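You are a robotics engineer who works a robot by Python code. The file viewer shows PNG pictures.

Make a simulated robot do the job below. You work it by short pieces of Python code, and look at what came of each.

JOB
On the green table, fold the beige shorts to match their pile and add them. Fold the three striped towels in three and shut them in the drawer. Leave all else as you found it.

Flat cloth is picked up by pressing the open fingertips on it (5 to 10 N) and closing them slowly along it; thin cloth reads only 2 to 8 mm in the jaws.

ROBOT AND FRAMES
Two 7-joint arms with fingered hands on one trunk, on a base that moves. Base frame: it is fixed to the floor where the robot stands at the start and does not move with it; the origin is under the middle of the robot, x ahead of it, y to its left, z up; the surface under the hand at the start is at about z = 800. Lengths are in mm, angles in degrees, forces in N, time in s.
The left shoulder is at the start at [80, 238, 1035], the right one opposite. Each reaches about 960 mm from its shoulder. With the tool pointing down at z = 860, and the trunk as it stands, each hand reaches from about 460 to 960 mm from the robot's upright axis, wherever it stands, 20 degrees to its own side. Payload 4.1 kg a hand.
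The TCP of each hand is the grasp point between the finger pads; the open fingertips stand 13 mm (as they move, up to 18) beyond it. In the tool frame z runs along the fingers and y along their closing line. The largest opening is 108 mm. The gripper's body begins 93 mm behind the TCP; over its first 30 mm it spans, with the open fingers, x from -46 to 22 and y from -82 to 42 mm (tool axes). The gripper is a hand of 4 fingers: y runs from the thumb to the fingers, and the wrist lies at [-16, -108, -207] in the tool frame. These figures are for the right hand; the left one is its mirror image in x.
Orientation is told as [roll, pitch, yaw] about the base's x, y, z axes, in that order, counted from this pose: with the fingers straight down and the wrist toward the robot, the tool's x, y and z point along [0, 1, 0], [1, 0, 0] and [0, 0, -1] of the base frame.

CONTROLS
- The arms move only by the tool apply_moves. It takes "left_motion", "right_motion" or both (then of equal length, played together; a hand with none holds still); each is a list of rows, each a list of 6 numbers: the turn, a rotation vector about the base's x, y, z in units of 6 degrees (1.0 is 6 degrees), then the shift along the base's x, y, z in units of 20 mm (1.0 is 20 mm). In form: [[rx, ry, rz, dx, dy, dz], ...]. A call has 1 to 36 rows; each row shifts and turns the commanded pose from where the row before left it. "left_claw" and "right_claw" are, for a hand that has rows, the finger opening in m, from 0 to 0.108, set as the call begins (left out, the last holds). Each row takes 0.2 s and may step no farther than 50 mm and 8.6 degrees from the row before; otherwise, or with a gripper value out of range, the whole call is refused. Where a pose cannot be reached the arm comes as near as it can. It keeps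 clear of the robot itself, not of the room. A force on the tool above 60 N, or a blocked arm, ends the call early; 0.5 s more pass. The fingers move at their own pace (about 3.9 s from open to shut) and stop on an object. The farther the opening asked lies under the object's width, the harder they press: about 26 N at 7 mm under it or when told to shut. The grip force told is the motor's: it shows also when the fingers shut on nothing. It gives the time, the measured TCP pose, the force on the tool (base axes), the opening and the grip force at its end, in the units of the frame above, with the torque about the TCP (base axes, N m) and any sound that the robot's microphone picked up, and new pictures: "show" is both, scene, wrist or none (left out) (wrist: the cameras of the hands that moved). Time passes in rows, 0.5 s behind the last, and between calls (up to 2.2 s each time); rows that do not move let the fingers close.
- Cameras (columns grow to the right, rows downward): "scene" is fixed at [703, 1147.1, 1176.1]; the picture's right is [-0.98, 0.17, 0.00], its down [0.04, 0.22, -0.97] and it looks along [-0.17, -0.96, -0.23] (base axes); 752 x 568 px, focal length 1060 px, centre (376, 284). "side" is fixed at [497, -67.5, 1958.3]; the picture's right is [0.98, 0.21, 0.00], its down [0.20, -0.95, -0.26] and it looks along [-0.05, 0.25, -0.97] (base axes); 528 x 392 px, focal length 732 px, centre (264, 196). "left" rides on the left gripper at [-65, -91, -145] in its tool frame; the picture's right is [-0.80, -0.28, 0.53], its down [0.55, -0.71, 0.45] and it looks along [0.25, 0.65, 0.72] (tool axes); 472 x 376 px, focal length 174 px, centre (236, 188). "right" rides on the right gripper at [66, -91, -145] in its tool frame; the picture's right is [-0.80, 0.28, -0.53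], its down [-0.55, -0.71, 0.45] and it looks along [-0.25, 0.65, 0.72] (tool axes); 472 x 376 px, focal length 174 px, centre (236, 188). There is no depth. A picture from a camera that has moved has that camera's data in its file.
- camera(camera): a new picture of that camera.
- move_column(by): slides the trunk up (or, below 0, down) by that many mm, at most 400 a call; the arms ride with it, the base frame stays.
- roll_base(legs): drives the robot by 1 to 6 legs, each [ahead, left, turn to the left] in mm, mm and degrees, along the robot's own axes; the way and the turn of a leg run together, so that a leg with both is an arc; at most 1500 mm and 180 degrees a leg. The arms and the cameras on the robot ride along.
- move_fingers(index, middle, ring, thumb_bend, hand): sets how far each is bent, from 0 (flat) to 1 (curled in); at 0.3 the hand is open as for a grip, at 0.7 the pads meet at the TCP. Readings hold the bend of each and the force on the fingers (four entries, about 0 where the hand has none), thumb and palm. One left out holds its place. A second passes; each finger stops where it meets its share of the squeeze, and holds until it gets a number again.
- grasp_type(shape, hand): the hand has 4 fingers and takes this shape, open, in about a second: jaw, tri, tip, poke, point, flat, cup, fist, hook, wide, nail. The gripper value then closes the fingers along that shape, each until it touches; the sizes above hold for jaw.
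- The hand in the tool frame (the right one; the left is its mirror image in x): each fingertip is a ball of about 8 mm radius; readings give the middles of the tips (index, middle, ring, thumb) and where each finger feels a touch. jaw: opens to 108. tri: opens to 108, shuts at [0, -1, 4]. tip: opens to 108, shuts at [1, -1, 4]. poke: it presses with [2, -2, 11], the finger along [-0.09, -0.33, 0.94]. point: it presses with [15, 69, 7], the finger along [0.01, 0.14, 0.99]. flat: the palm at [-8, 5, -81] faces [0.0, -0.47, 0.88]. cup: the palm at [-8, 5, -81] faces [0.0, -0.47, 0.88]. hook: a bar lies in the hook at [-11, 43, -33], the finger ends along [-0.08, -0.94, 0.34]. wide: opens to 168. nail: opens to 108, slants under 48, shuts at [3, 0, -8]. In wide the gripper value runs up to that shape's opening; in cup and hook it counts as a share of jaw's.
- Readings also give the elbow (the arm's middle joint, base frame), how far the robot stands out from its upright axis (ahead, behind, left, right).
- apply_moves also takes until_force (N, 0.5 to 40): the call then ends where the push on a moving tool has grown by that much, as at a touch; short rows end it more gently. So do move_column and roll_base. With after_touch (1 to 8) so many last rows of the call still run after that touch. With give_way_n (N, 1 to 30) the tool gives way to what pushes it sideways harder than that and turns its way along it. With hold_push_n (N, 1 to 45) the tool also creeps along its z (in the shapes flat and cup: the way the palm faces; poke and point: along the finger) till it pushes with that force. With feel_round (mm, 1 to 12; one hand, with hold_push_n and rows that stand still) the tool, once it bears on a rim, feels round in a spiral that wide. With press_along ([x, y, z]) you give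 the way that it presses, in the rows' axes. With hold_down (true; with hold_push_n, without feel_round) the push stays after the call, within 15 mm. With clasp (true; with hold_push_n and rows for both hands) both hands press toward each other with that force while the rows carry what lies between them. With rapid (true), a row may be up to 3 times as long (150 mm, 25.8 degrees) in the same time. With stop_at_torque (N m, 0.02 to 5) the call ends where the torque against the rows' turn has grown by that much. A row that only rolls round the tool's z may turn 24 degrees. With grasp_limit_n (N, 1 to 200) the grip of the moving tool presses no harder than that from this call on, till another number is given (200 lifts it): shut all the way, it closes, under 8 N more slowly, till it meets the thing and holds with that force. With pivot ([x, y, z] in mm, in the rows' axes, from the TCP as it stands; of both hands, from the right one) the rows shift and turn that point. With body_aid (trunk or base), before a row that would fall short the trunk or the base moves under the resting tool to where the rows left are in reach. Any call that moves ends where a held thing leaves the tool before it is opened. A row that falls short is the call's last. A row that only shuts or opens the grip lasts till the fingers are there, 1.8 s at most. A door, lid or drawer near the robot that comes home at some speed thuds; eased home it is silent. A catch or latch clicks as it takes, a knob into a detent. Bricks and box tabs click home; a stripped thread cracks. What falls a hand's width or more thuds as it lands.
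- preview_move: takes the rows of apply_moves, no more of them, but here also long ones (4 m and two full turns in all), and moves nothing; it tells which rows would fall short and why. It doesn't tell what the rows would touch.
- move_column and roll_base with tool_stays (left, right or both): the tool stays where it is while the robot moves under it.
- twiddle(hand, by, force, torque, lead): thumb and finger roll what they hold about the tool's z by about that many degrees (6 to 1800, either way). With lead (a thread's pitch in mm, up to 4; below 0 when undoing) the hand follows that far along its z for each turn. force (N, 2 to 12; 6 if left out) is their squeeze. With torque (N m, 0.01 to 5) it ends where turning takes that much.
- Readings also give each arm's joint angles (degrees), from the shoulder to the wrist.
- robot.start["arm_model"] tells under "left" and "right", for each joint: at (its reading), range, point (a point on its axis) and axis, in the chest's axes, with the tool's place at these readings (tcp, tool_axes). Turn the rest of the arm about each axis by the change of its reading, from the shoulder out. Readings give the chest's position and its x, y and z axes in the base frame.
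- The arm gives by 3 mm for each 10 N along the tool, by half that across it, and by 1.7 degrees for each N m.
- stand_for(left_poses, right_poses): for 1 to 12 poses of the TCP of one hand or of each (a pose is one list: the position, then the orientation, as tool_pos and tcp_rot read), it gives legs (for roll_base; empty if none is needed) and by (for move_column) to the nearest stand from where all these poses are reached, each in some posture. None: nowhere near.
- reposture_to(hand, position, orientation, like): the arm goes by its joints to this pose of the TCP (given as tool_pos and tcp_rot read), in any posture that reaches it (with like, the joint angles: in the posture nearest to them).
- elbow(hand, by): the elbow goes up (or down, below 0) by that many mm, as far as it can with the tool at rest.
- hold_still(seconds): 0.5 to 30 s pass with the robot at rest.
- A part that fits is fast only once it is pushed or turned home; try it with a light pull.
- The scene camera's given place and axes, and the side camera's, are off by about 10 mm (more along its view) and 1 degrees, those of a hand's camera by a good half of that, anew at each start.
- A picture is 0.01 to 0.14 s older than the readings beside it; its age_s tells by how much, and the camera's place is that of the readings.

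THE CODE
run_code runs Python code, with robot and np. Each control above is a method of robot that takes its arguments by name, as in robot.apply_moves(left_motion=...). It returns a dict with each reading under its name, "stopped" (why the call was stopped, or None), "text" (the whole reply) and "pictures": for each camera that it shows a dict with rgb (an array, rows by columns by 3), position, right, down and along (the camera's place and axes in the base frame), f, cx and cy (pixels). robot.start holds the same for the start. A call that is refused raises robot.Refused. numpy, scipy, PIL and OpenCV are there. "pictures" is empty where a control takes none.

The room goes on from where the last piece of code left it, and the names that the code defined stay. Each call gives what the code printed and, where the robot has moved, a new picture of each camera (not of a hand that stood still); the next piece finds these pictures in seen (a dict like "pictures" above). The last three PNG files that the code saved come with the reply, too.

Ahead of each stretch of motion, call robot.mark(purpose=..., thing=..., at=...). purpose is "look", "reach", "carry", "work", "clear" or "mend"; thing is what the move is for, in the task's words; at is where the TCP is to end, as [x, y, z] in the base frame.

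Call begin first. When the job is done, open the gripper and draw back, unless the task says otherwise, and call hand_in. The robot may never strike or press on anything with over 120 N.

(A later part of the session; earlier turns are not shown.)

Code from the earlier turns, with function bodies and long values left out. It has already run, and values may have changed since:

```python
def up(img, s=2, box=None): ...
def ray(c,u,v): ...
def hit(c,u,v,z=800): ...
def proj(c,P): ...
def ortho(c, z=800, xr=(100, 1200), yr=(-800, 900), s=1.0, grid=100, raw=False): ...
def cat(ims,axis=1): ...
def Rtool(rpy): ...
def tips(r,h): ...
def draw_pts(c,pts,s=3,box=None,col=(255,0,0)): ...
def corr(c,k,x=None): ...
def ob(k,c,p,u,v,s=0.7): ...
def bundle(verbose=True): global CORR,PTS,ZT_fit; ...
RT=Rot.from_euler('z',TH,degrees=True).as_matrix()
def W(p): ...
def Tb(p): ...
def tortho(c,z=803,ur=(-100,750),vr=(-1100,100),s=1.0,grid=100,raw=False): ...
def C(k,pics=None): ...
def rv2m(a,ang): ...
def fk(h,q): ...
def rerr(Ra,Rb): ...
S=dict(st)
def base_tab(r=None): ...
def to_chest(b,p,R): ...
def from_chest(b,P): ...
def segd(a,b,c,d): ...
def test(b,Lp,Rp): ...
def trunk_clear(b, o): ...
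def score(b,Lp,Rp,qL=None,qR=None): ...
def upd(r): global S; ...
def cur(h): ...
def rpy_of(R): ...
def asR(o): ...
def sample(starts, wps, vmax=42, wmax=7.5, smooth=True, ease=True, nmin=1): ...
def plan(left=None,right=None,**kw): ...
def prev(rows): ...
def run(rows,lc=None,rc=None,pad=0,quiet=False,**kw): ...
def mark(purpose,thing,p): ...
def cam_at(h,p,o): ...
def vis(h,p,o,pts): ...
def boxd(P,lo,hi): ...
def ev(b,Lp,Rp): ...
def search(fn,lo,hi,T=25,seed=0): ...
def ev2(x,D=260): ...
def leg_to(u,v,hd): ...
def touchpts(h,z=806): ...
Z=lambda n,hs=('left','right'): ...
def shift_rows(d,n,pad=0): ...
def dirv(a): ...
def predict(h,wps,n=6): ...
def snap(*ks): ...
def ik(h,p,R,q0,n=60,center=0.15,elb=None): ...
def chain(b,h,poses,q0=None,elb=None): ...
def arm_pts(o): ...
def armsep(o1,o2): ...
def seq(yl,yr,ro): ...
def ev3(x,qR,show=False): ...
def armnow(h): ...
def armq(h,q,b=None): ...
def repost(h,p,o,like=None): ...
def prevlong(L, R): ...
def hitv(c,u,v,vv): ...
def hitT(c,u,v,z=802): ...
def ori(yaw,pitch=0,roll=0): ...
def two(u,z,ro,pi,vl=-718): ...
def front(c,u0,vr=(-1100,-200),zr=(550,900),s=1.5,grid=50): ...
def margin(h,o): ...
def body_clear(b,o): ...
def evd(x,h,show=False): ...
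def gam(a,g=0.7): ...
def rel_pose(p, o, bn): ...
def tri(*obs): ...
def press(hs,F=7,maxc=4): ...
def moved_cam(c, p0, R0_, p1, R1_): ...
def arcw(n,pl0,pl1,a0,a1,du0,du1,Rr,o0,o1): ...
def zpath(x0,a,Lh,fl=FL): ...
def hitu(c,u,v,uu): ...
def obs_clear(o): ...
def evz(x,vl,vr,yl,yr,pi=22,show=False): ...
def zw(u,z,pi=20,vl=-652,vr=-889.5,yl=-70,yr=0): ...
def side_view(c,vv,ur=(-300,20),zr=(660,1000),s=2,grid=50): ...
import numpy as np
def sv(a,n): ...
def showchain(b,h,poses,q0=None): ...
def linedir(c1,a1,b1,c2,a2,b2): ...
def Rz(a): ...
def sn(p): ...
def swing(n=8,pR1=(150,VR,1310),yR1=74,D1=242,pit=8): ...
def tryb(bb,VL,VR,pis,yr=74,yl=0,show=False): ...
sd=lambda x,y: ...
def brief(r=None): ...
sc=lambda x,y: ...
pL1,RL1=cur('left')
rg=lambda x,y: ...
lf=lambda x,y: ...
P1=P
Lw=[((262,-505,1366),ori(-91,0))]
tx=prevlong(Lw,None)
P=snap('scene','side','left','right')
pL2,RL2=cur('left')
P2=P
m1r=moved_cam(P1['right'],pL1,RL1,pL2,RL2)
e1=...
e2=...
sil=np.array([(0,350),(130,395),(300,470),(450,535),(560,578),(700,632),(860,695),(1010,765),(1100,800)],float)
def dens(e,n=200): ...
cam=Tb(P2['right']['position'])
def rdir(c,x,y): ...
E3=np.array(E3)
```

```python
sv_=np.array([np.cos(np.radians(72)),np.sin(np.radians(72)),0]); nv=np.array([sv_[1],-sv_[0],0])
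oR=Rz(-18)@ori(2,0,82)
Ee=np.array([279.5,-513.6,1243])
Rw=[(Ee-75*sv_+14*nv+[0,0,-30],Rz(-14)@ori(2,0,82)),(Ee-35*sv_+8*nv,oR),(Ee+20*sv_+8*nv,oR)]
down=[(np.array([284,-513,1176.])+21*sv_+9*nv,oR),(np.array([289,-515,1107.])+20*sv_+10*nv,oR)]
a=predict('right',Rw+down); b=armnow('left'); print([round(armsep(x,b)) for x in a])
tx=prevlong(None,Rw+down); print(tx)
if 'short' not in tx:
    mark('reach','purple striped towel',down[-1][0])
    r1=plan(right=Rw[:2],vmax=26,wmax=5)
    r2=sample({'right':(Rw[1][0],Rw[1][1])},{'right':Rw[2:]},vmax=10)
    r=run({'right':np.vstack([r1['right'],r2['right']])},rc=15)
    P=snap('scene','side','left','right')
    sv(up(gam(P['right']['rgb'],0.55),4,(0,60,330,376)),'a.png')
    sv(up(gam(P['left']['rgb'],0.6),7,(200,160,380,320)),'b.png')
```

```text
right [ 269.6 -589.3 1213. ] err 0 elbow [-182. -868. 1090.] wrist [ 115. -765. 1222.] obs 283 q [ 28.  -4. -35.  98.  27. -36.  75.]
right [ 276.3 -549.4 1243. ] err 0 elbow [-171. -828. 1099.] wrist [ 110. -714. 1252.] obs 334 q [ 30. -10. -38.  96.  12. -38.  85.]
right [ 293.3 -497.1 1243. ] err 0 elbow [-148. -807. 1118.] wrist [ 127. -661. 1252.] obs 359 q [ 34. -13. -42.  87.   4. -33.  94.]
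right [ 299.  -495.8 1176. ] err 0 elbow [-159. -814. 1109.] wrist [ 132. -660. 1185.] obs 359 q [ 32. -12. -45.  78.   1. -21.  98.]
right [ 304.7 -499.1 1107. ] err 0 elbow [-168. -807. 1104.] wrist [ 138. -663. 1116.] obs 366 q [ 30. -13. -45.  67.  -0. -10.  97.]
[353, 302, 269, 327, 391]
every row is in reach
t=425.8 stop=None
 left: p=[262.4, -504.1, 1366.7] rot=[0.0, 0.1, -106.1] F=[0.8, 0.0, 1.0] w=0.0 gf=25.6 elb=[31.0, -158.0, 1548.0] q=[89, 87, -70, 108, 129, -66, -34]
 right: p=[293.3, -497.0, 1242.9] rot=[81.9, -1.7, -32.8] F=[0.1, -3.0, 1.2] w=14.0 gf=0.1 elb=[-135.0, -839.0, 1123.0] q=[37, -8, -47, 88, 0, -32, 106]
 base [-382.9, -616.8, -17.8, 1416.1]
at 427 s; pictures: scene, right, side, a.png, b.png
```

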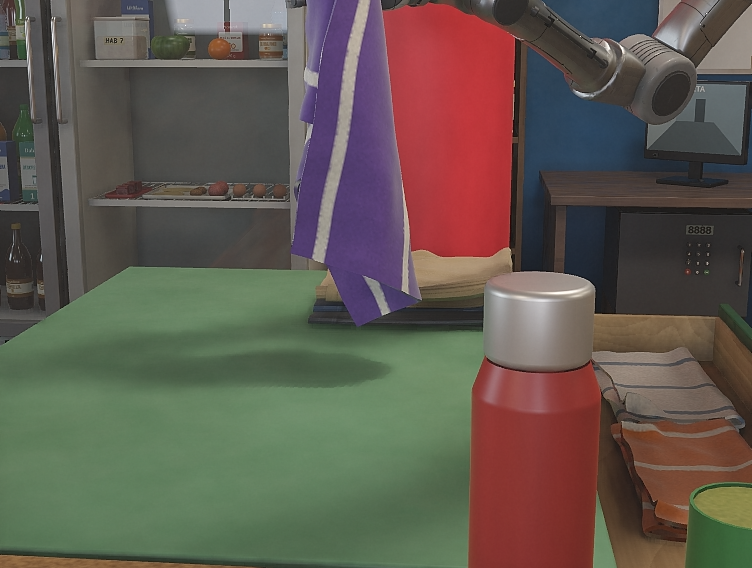

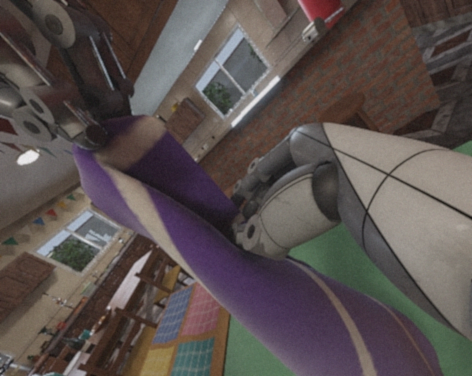

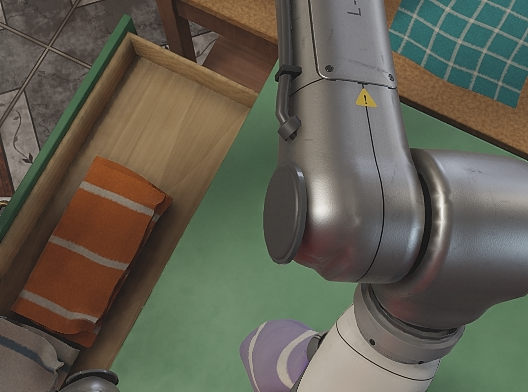

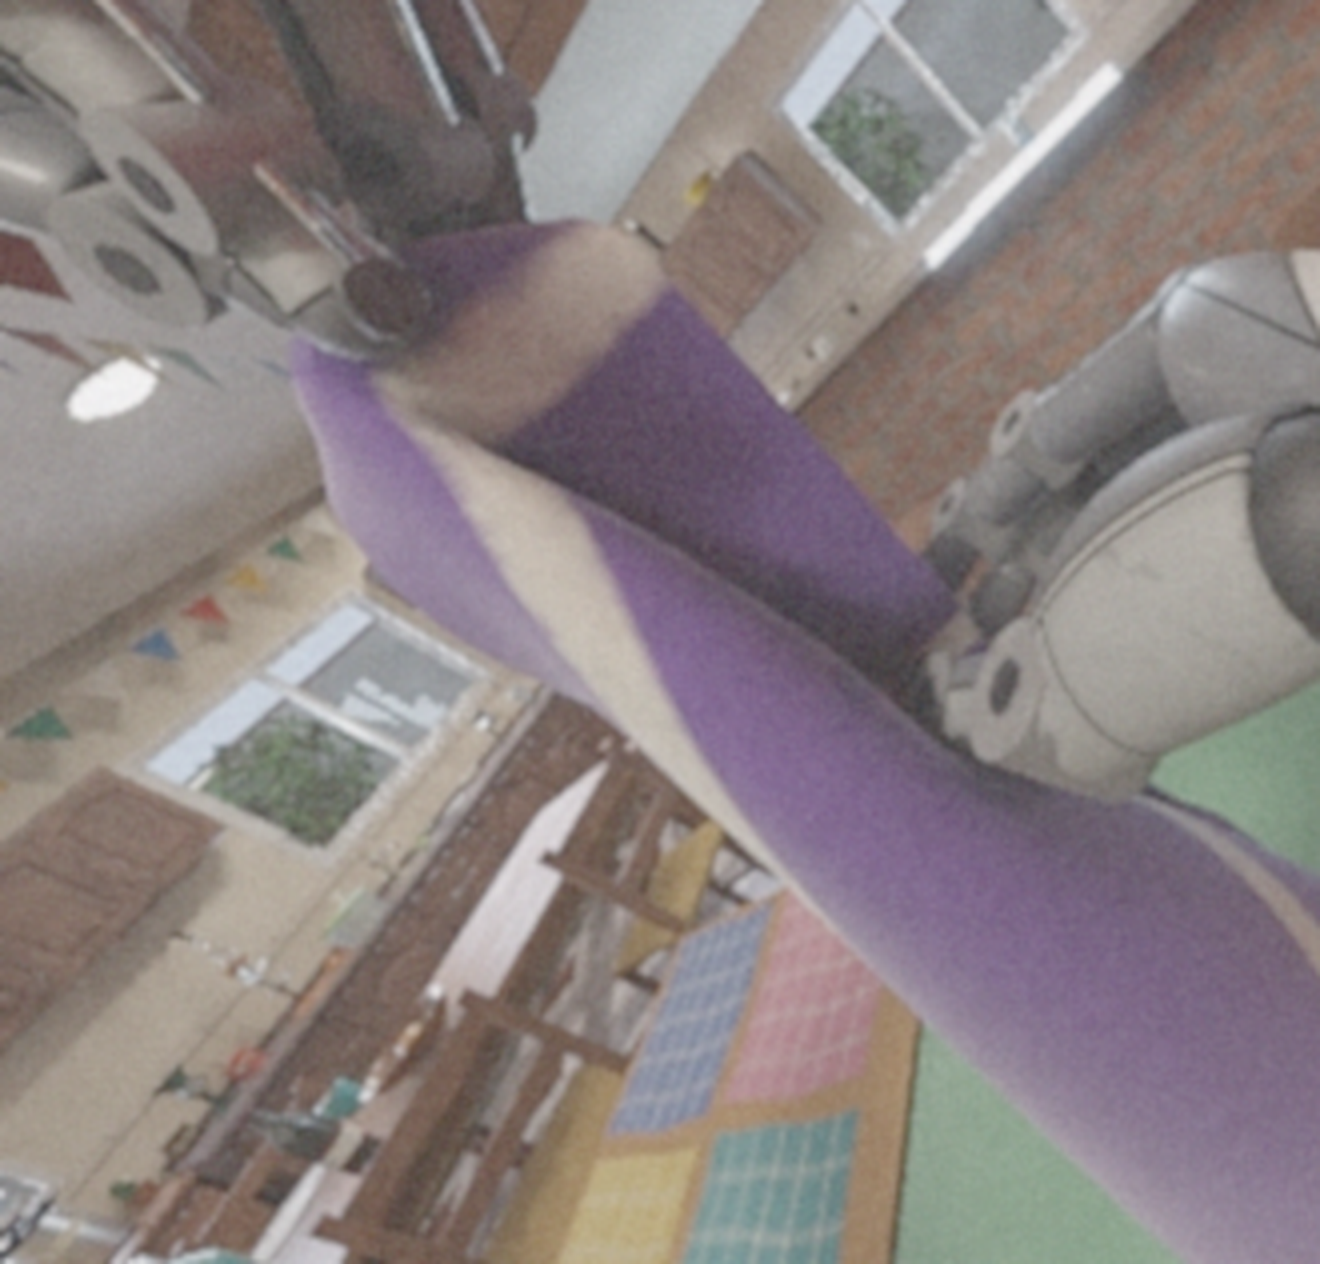

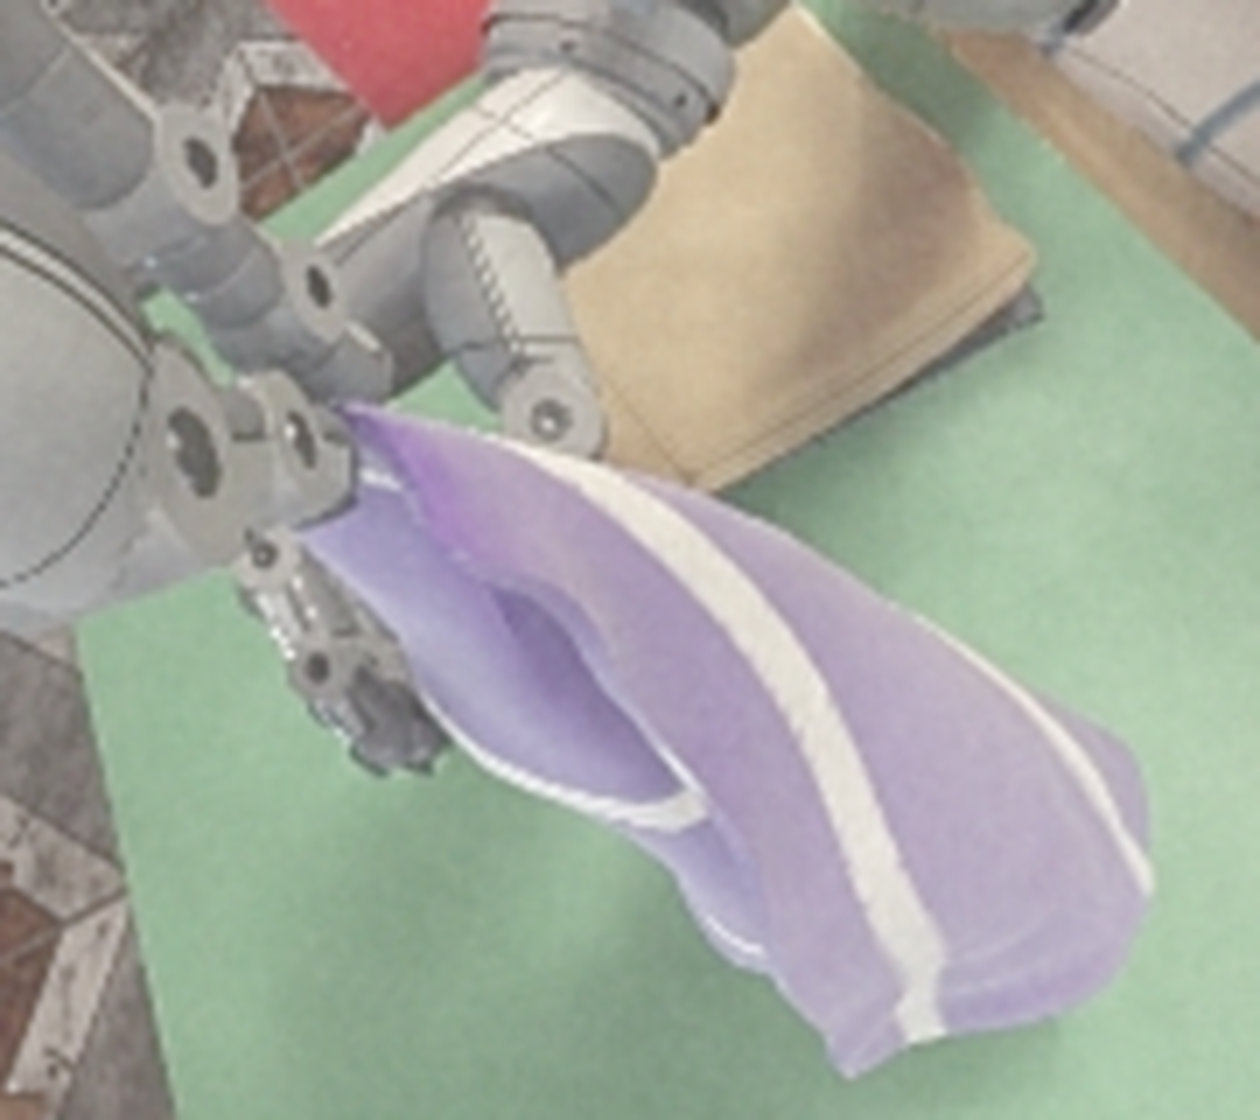

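```python
P=snap('scene','left','right')
sv(up(gam(P['left']['rgb'],0.6),14,(230,215,320,305)),'a.png')
sv(up(gam(P['scene']['rgb'],0.7),6,(270,0,370,200)),'b.png')
sv(up(gam(P['right']['rgb'],0.5),14,(205,175,295,265)),'c.png')
for x,y in[(425,695),(455,735),(520,780),(600,812),(690,810)]:
    print([hitT(P['left'],200+x/7,160+y/7,z)[:2].round() for z in(1240,1137)])
print(Tb(tips(S,'right')).round(1)); print([((proj(P['left'],t)[:2]-[230,215])*14).round() for t in tips(S,'right')])
```

```text
[array([ 301., -503.]), array([ 340., -537.])]
[array([ 298., -493.]), array([ 335., -522.])]
[array([ 289., -479.]), array([ 322., -503.])]
[array([ 276., -466.]), array([ 304., -486.])]
[array([ 259., -460.]), array([ 281., -477.])]
[[ 309.5 -495.1 1251.3]
 [ 308.5 -498.9 1233. ]
 [ 307.7 -506.4 1215.2]
 [ 279.8 -488.  1242.3]]
[array([354., 711.]), array([420., 693.]), array([465., 648.]), array([643., 661.])]
at 430 s; pictures: a.png, b.png, c.png
```

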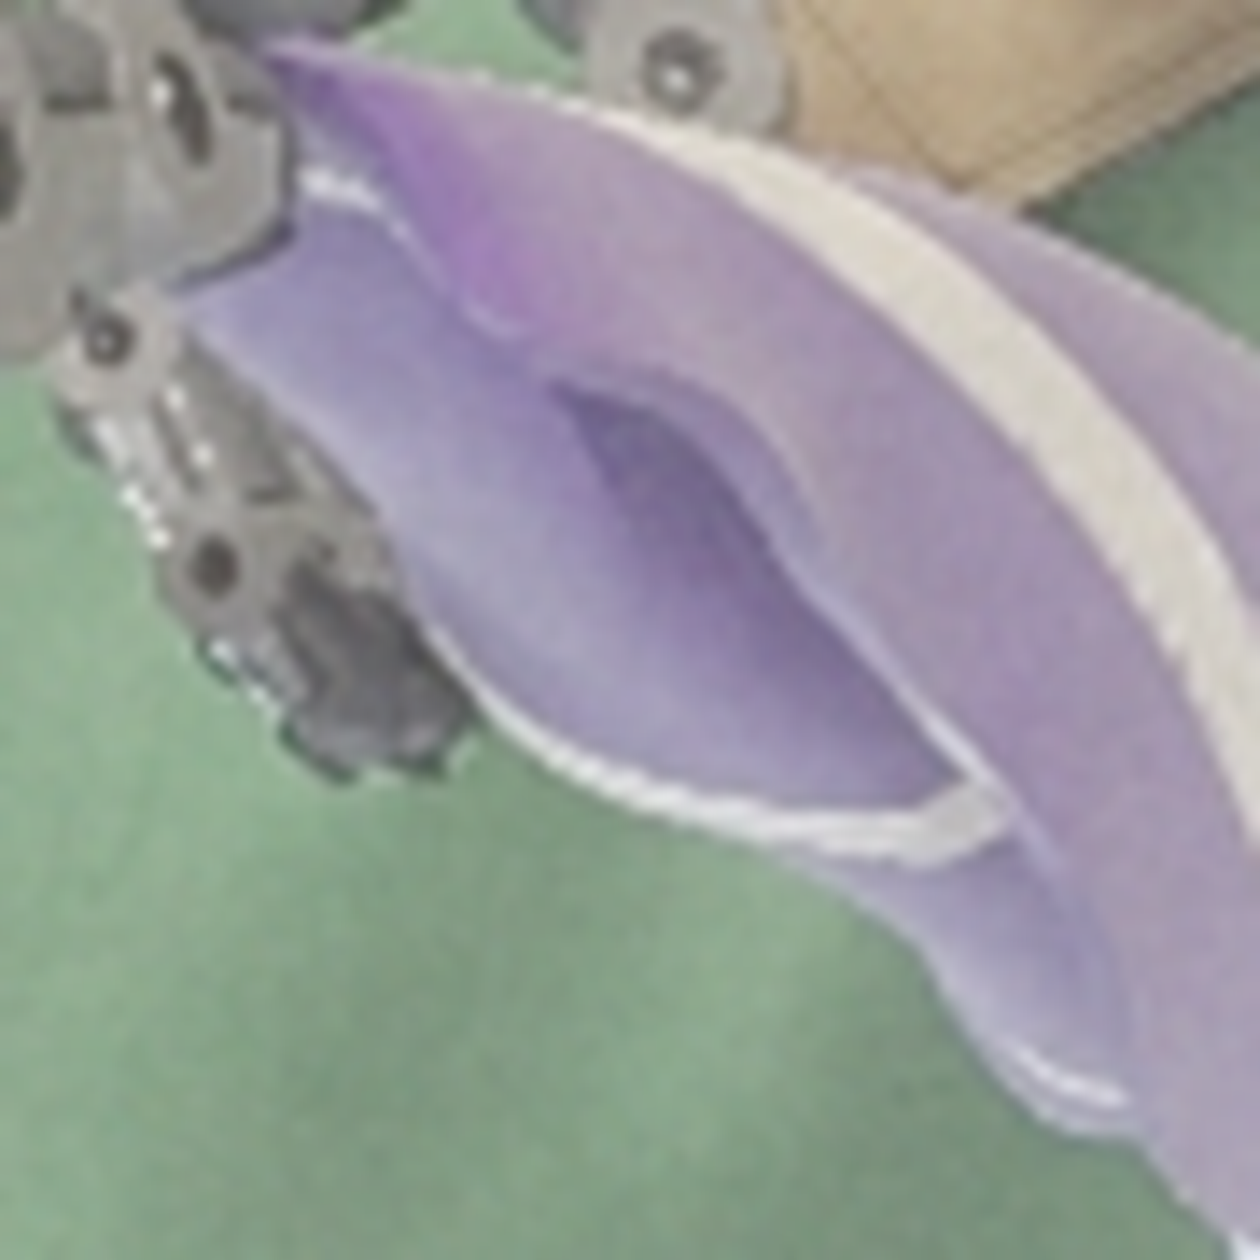

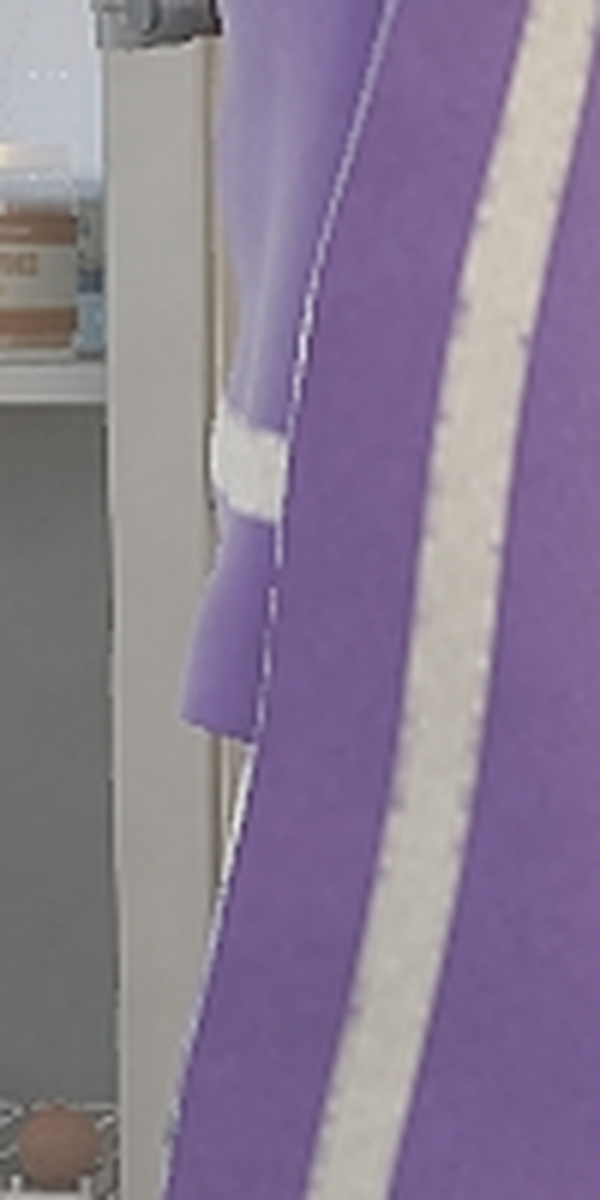

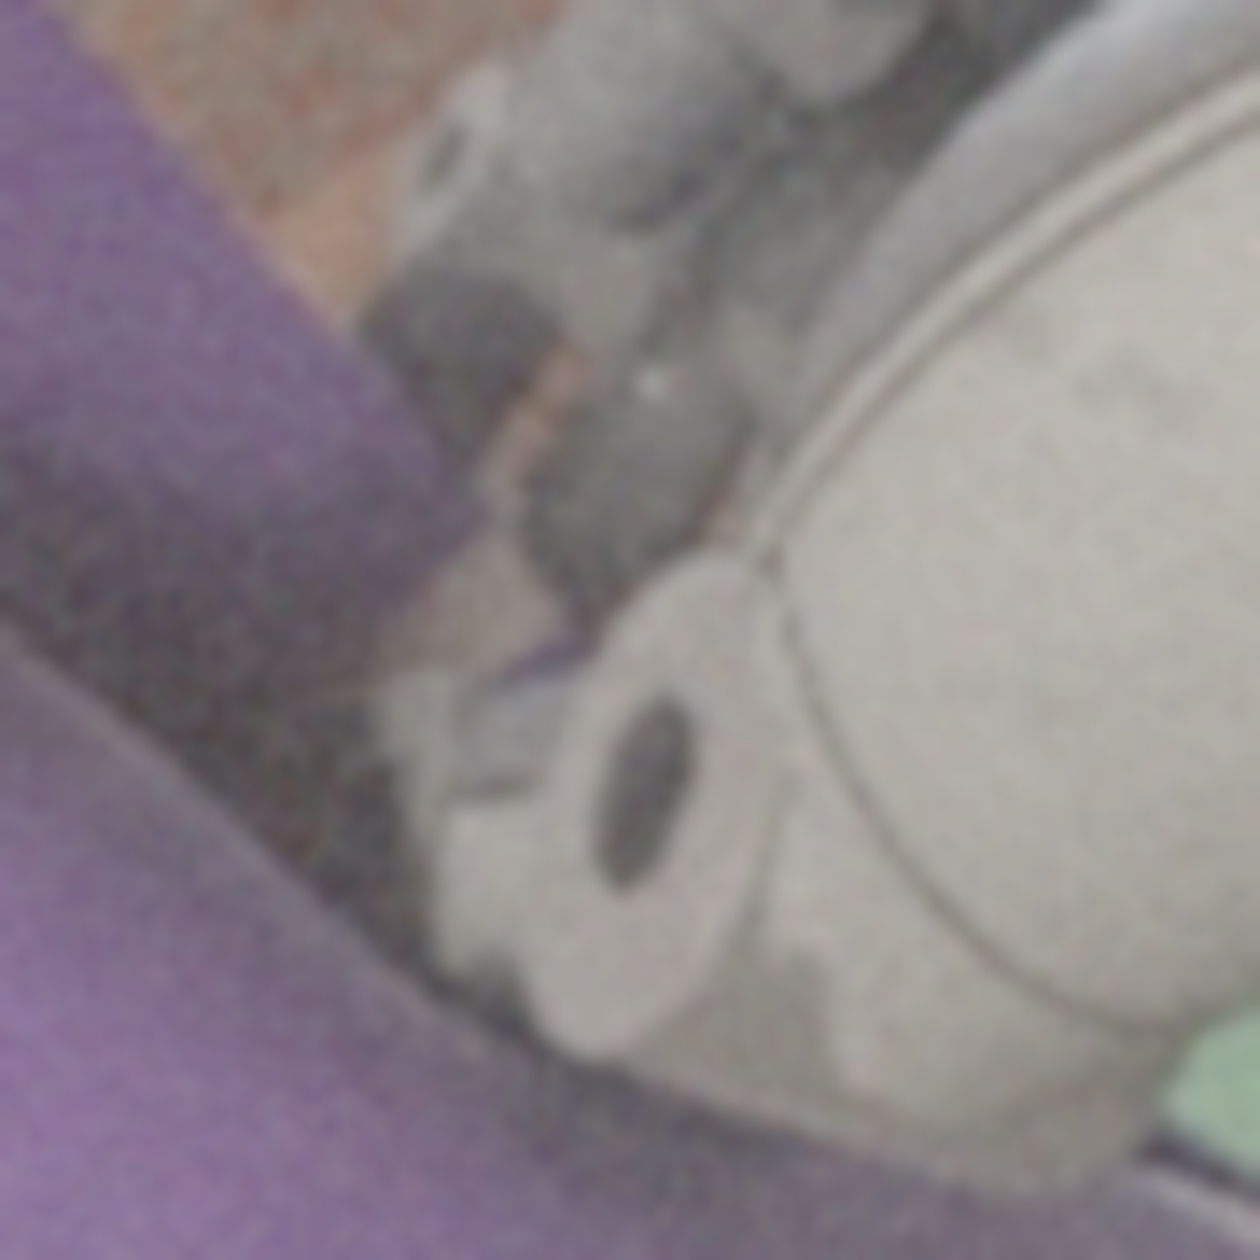

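```python
down=[((295,-491,1215),oR),((297,-490,1160),oR),((299,-491,1108),oR)]
mark('reach','purple striped towel',down[-1][0])
r=run(plan(right=down,vmax=13))
P=snap('scene','left','right')
sv(up(gam(P['left']['rgb'],0.6),14,(230,215,320,305)),'a.png')
sv(up(gam(P['scene']['rgb'],0.7),6,(250,0,400,200)),'b.png')
sv(up(gam(P['right']['rgb'],0.5),8,(150,140,310,290)),'c.png')
print(Tb(tips(S,'right')).round(1))
```

```text
t=433.6 stop=None
 left: p=[262.2, -504.1, 1366.5] rot=[0.0, 0.1, -106.1] F=[0.1, -0.9, 0.6] w=0.0 gf=26.0 elb=[31.0, -158.0, 1547.0] q=[89, 87, -70, 108, 129, -66, -34]
 right: p=[298.8, -490.8, 1108.5] rot=[82.0, -2.1, -33.3] F=[0.1, -1.5, 0.5] w=14.0 gf=0.1 elb=[-159.0, -829.0, 1106.0] q=[33, -9, -50, 62, -39, -5, 142]
 base [-382.9, -616.8, -17.8, 1416.0]
[[ 315.  -489.1 1117. ]
 [ 314.1 -492.9 1098.7]
 [ 313.4 -500.4 1080.9]
 [ 285.4 -481.7 1107.8]]
at 434 s; pictures: scene, right, side, a.png, b.png, c.png
```

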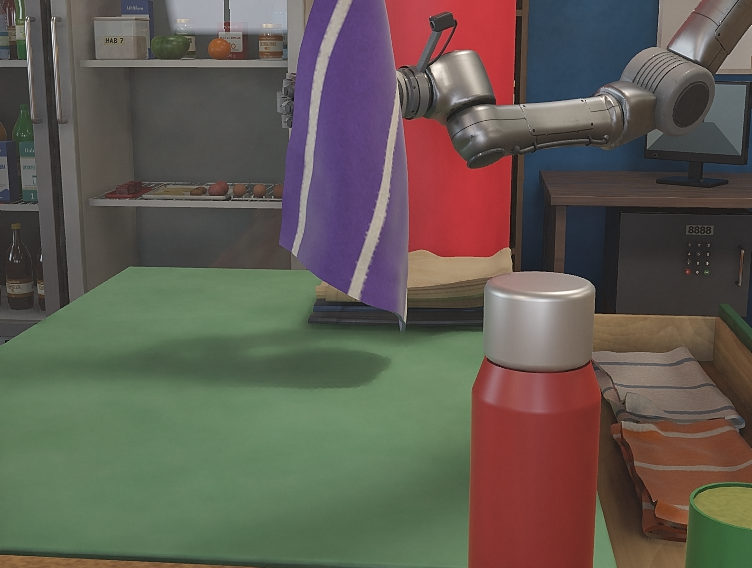

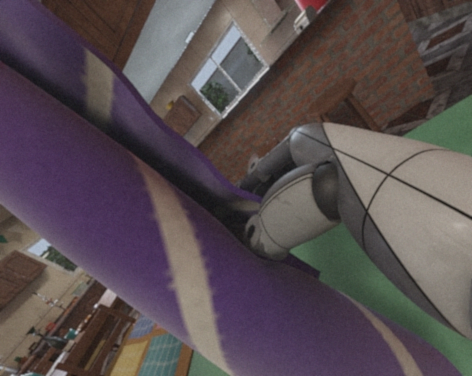

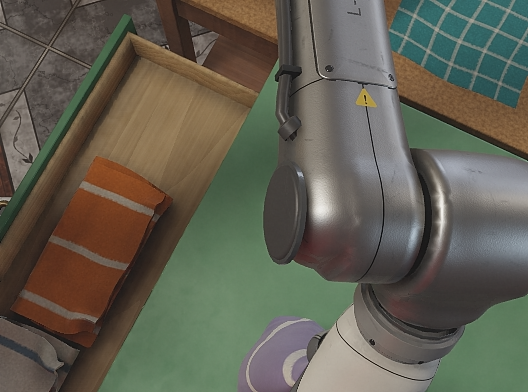

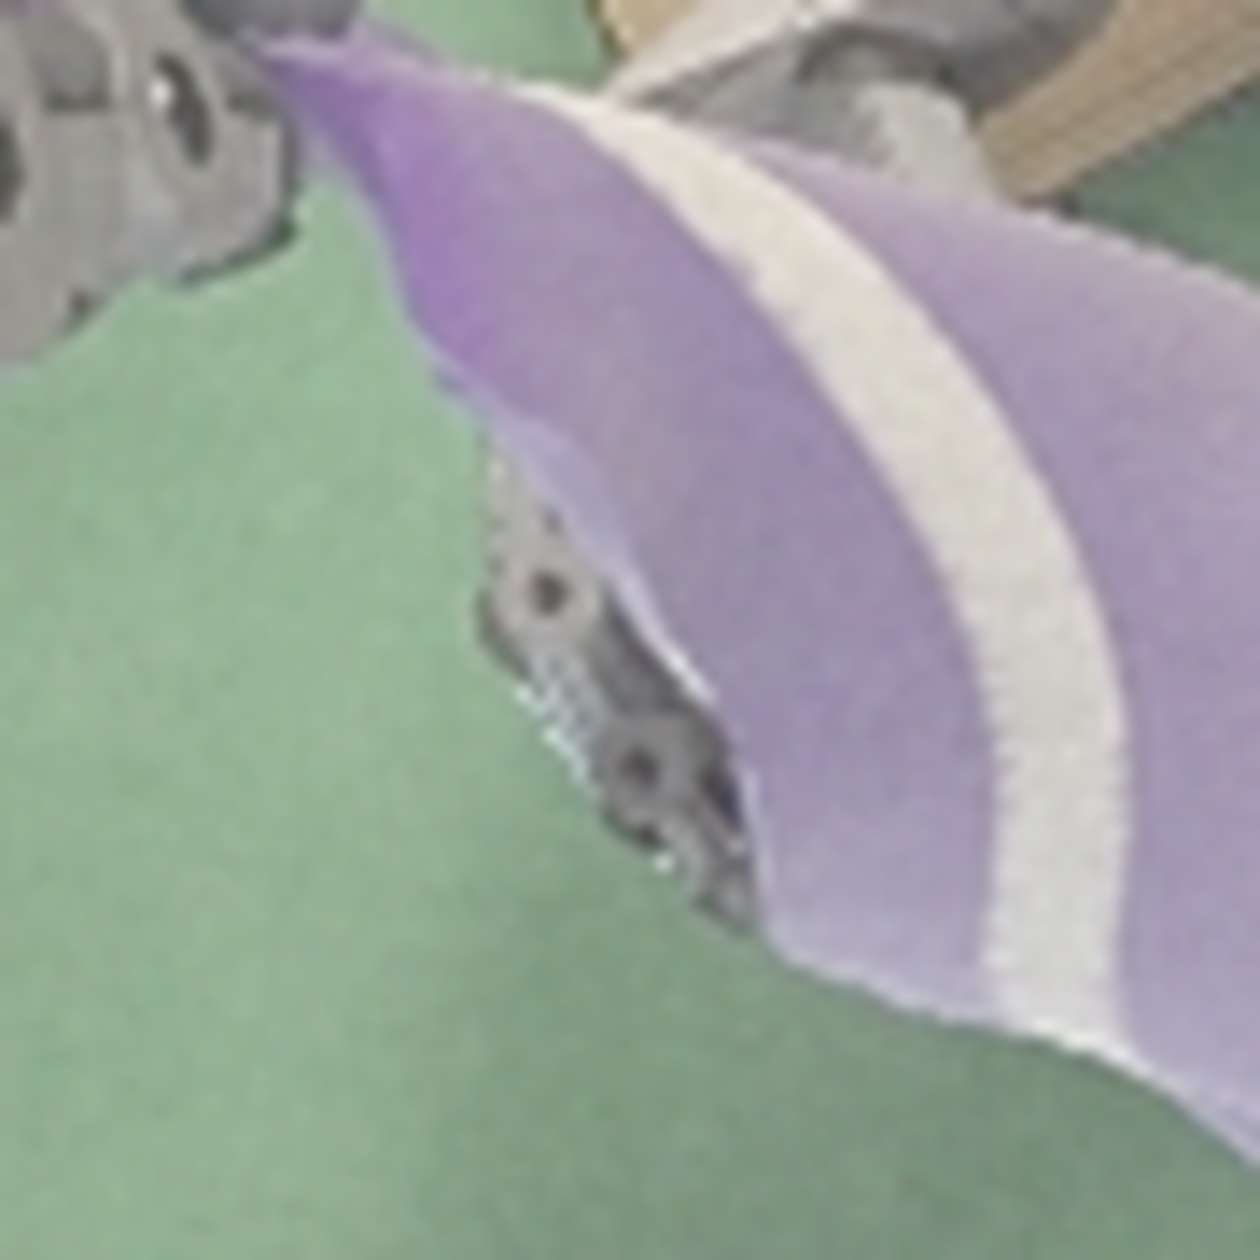

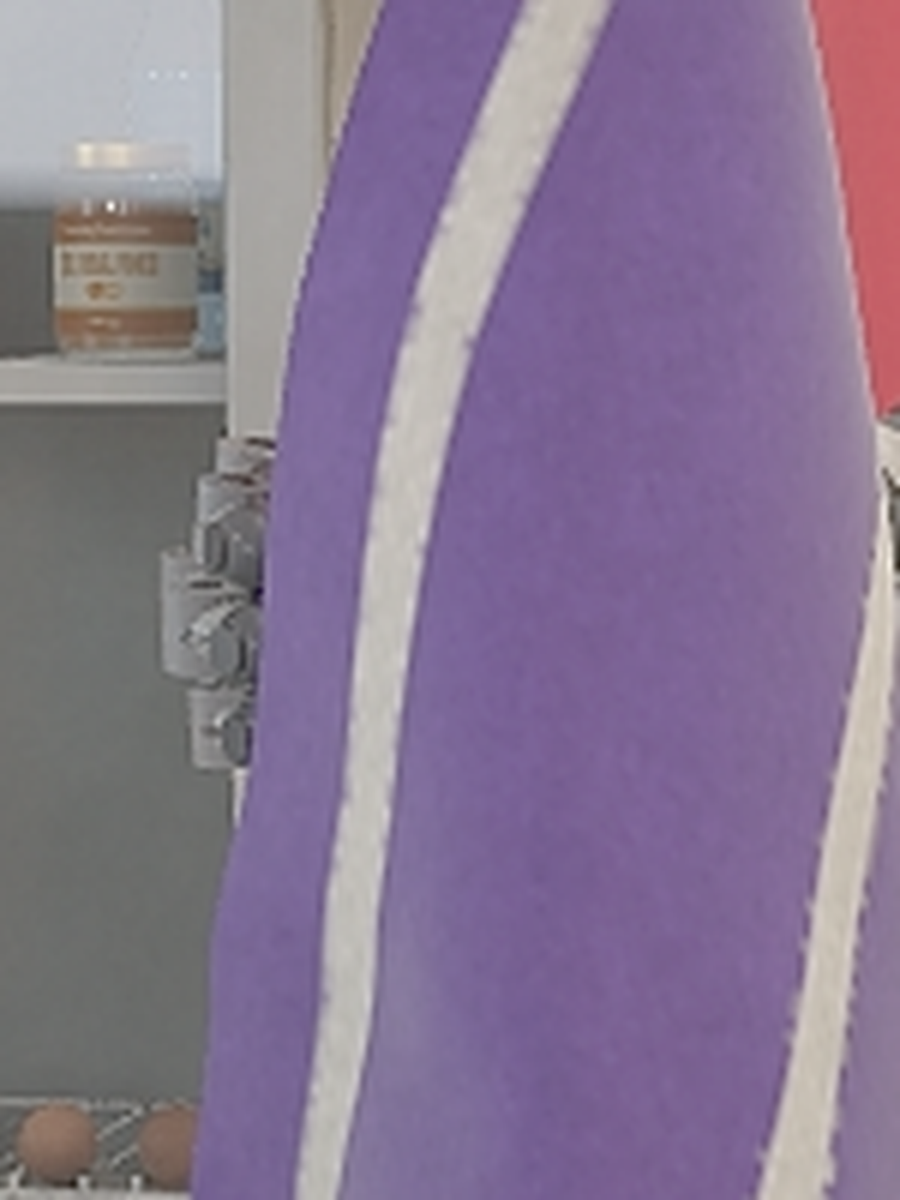

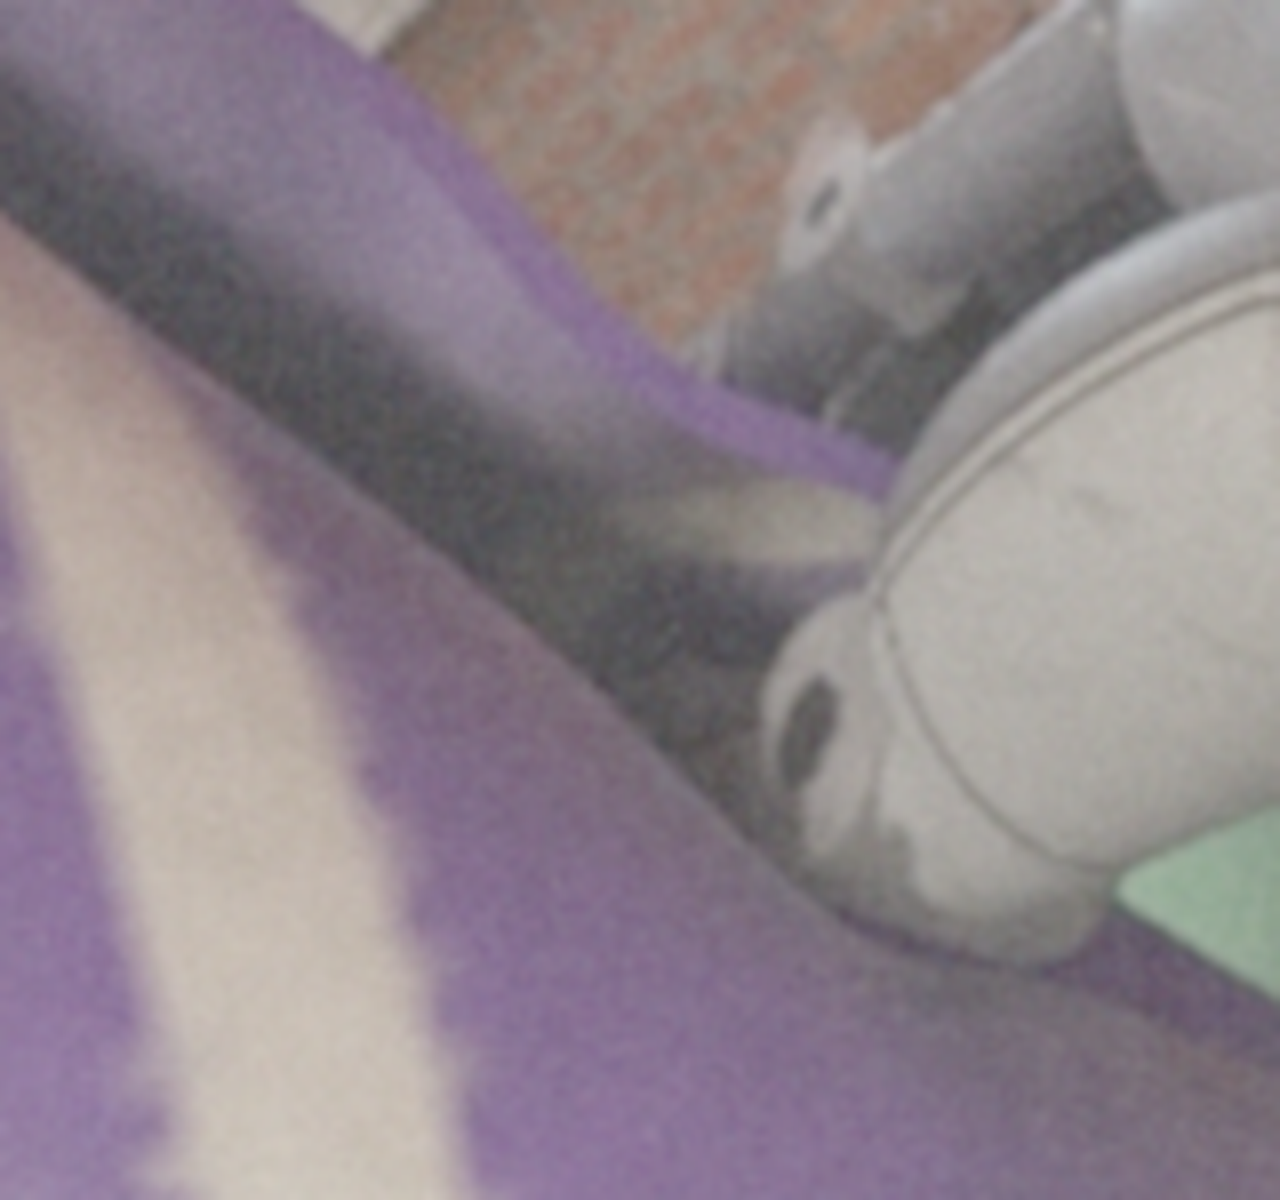

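```python
pR,RR_=cur('right')
def tool(p): return (RR_.T@(p-pR)).round(0)
c=P['right']; o=Tb(c['position'])
def hit_tool_y(c,px,y=0):
    d=RT.T@ray(c,*px); o=Tb(c['position']); n=RR_[:,1]; t=(y-(o-pR)@n)/(d@n); return o+t*d
for nm,px in dict(stripe_end=(150+885/8,140+520/8),edge1=(150+700/8,140+410/8),edge2=(150+500/8,140+215/8),midstripe=(100,60)).items():
    print(nm,[(hit_tool_y(c,px,y).round(),tool(hit_tool_y(c,px,y))) for y in(-15,-5,5)])
```

```text
stripe_end [(array([ 269., -532., 1127.]), array([ 12., -15., -51.])), (array([ 282., -526., 1119.]), array([  5.,  -5., -40.])), (array([ 295., -519., 1111.]), array([ -2.,   5., -28.]))]
edge1 [(array([ 270., -528., 1145.]), array([ 31., -15., -49.])), (array([ 283., -521., 1140.]), array([ 27.,  -5., -37.])), (array([ 296., -513., 1135.]), array([ 23.,   5., -26.]))]
edge2 [(array([ 268., -530., 1170.]), array([ 55., -15., -55.])), (array([ 281., -523., 1167.]), array([ 54.,  -5., -44.])), (array([ 294., -516., 1165.]), array([ 53.,   5., -33.]))]
midstripe [(array([ 264., -534., 1242.]), array([126., -15., -70.])), (array([ 276., -528., 1250.]), array([134.,  -5., -61.])), (array([ 288., -521., 1257.]), array([142.,   5., -53.]))]
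at 434 s; pictures: none, as the robot has not moved
```

```python
g=pR-18*sv_+[0,0,-3]
mark('reach','purple striped towel',g)
r=run(plan(right=[(g,oR)],vmax=6))
P=snap('scene','left','right')
pR,RR_=cur('right')
sv(up(gam(P['right']['rgb'],0.5),8,(150,140,310,290)),'c.png')
sv(up(gam(P['left']['rgb'],0.6),10,(230,215,340,315)),'a.png')
sv(up(gam(P['scene']['rgb'],0.7),6,(250,0,400,200)),'b.png')
```

```text
t=435.9 stop=None
 left: p=[262.1, -504.0, 1366.5] rot=[0.0, 0.1, -106.1] F=[0.5, -1.0, 0.8] w=0.0 gf=26.4 elb=[31.0, -158.0, 1547.0] q=[89, 87, -70, 108, 129, -66, -34]
 right: p=[292.8, -508.0, 1105.7] rot=[81.9, -2.0, -32.8] F=[-0.2, -1.9, 0.7] w=14.0 gf=0.1 elb=[-161.0, -852.0, 1103.0] q=[33, -6, -52, 65, -37, -6, 143]
 base [-382.9, -616.8, -17.8, 1416.0]
at 437 s; pictures: scene, right, side, c.png, a.png, b.png
```

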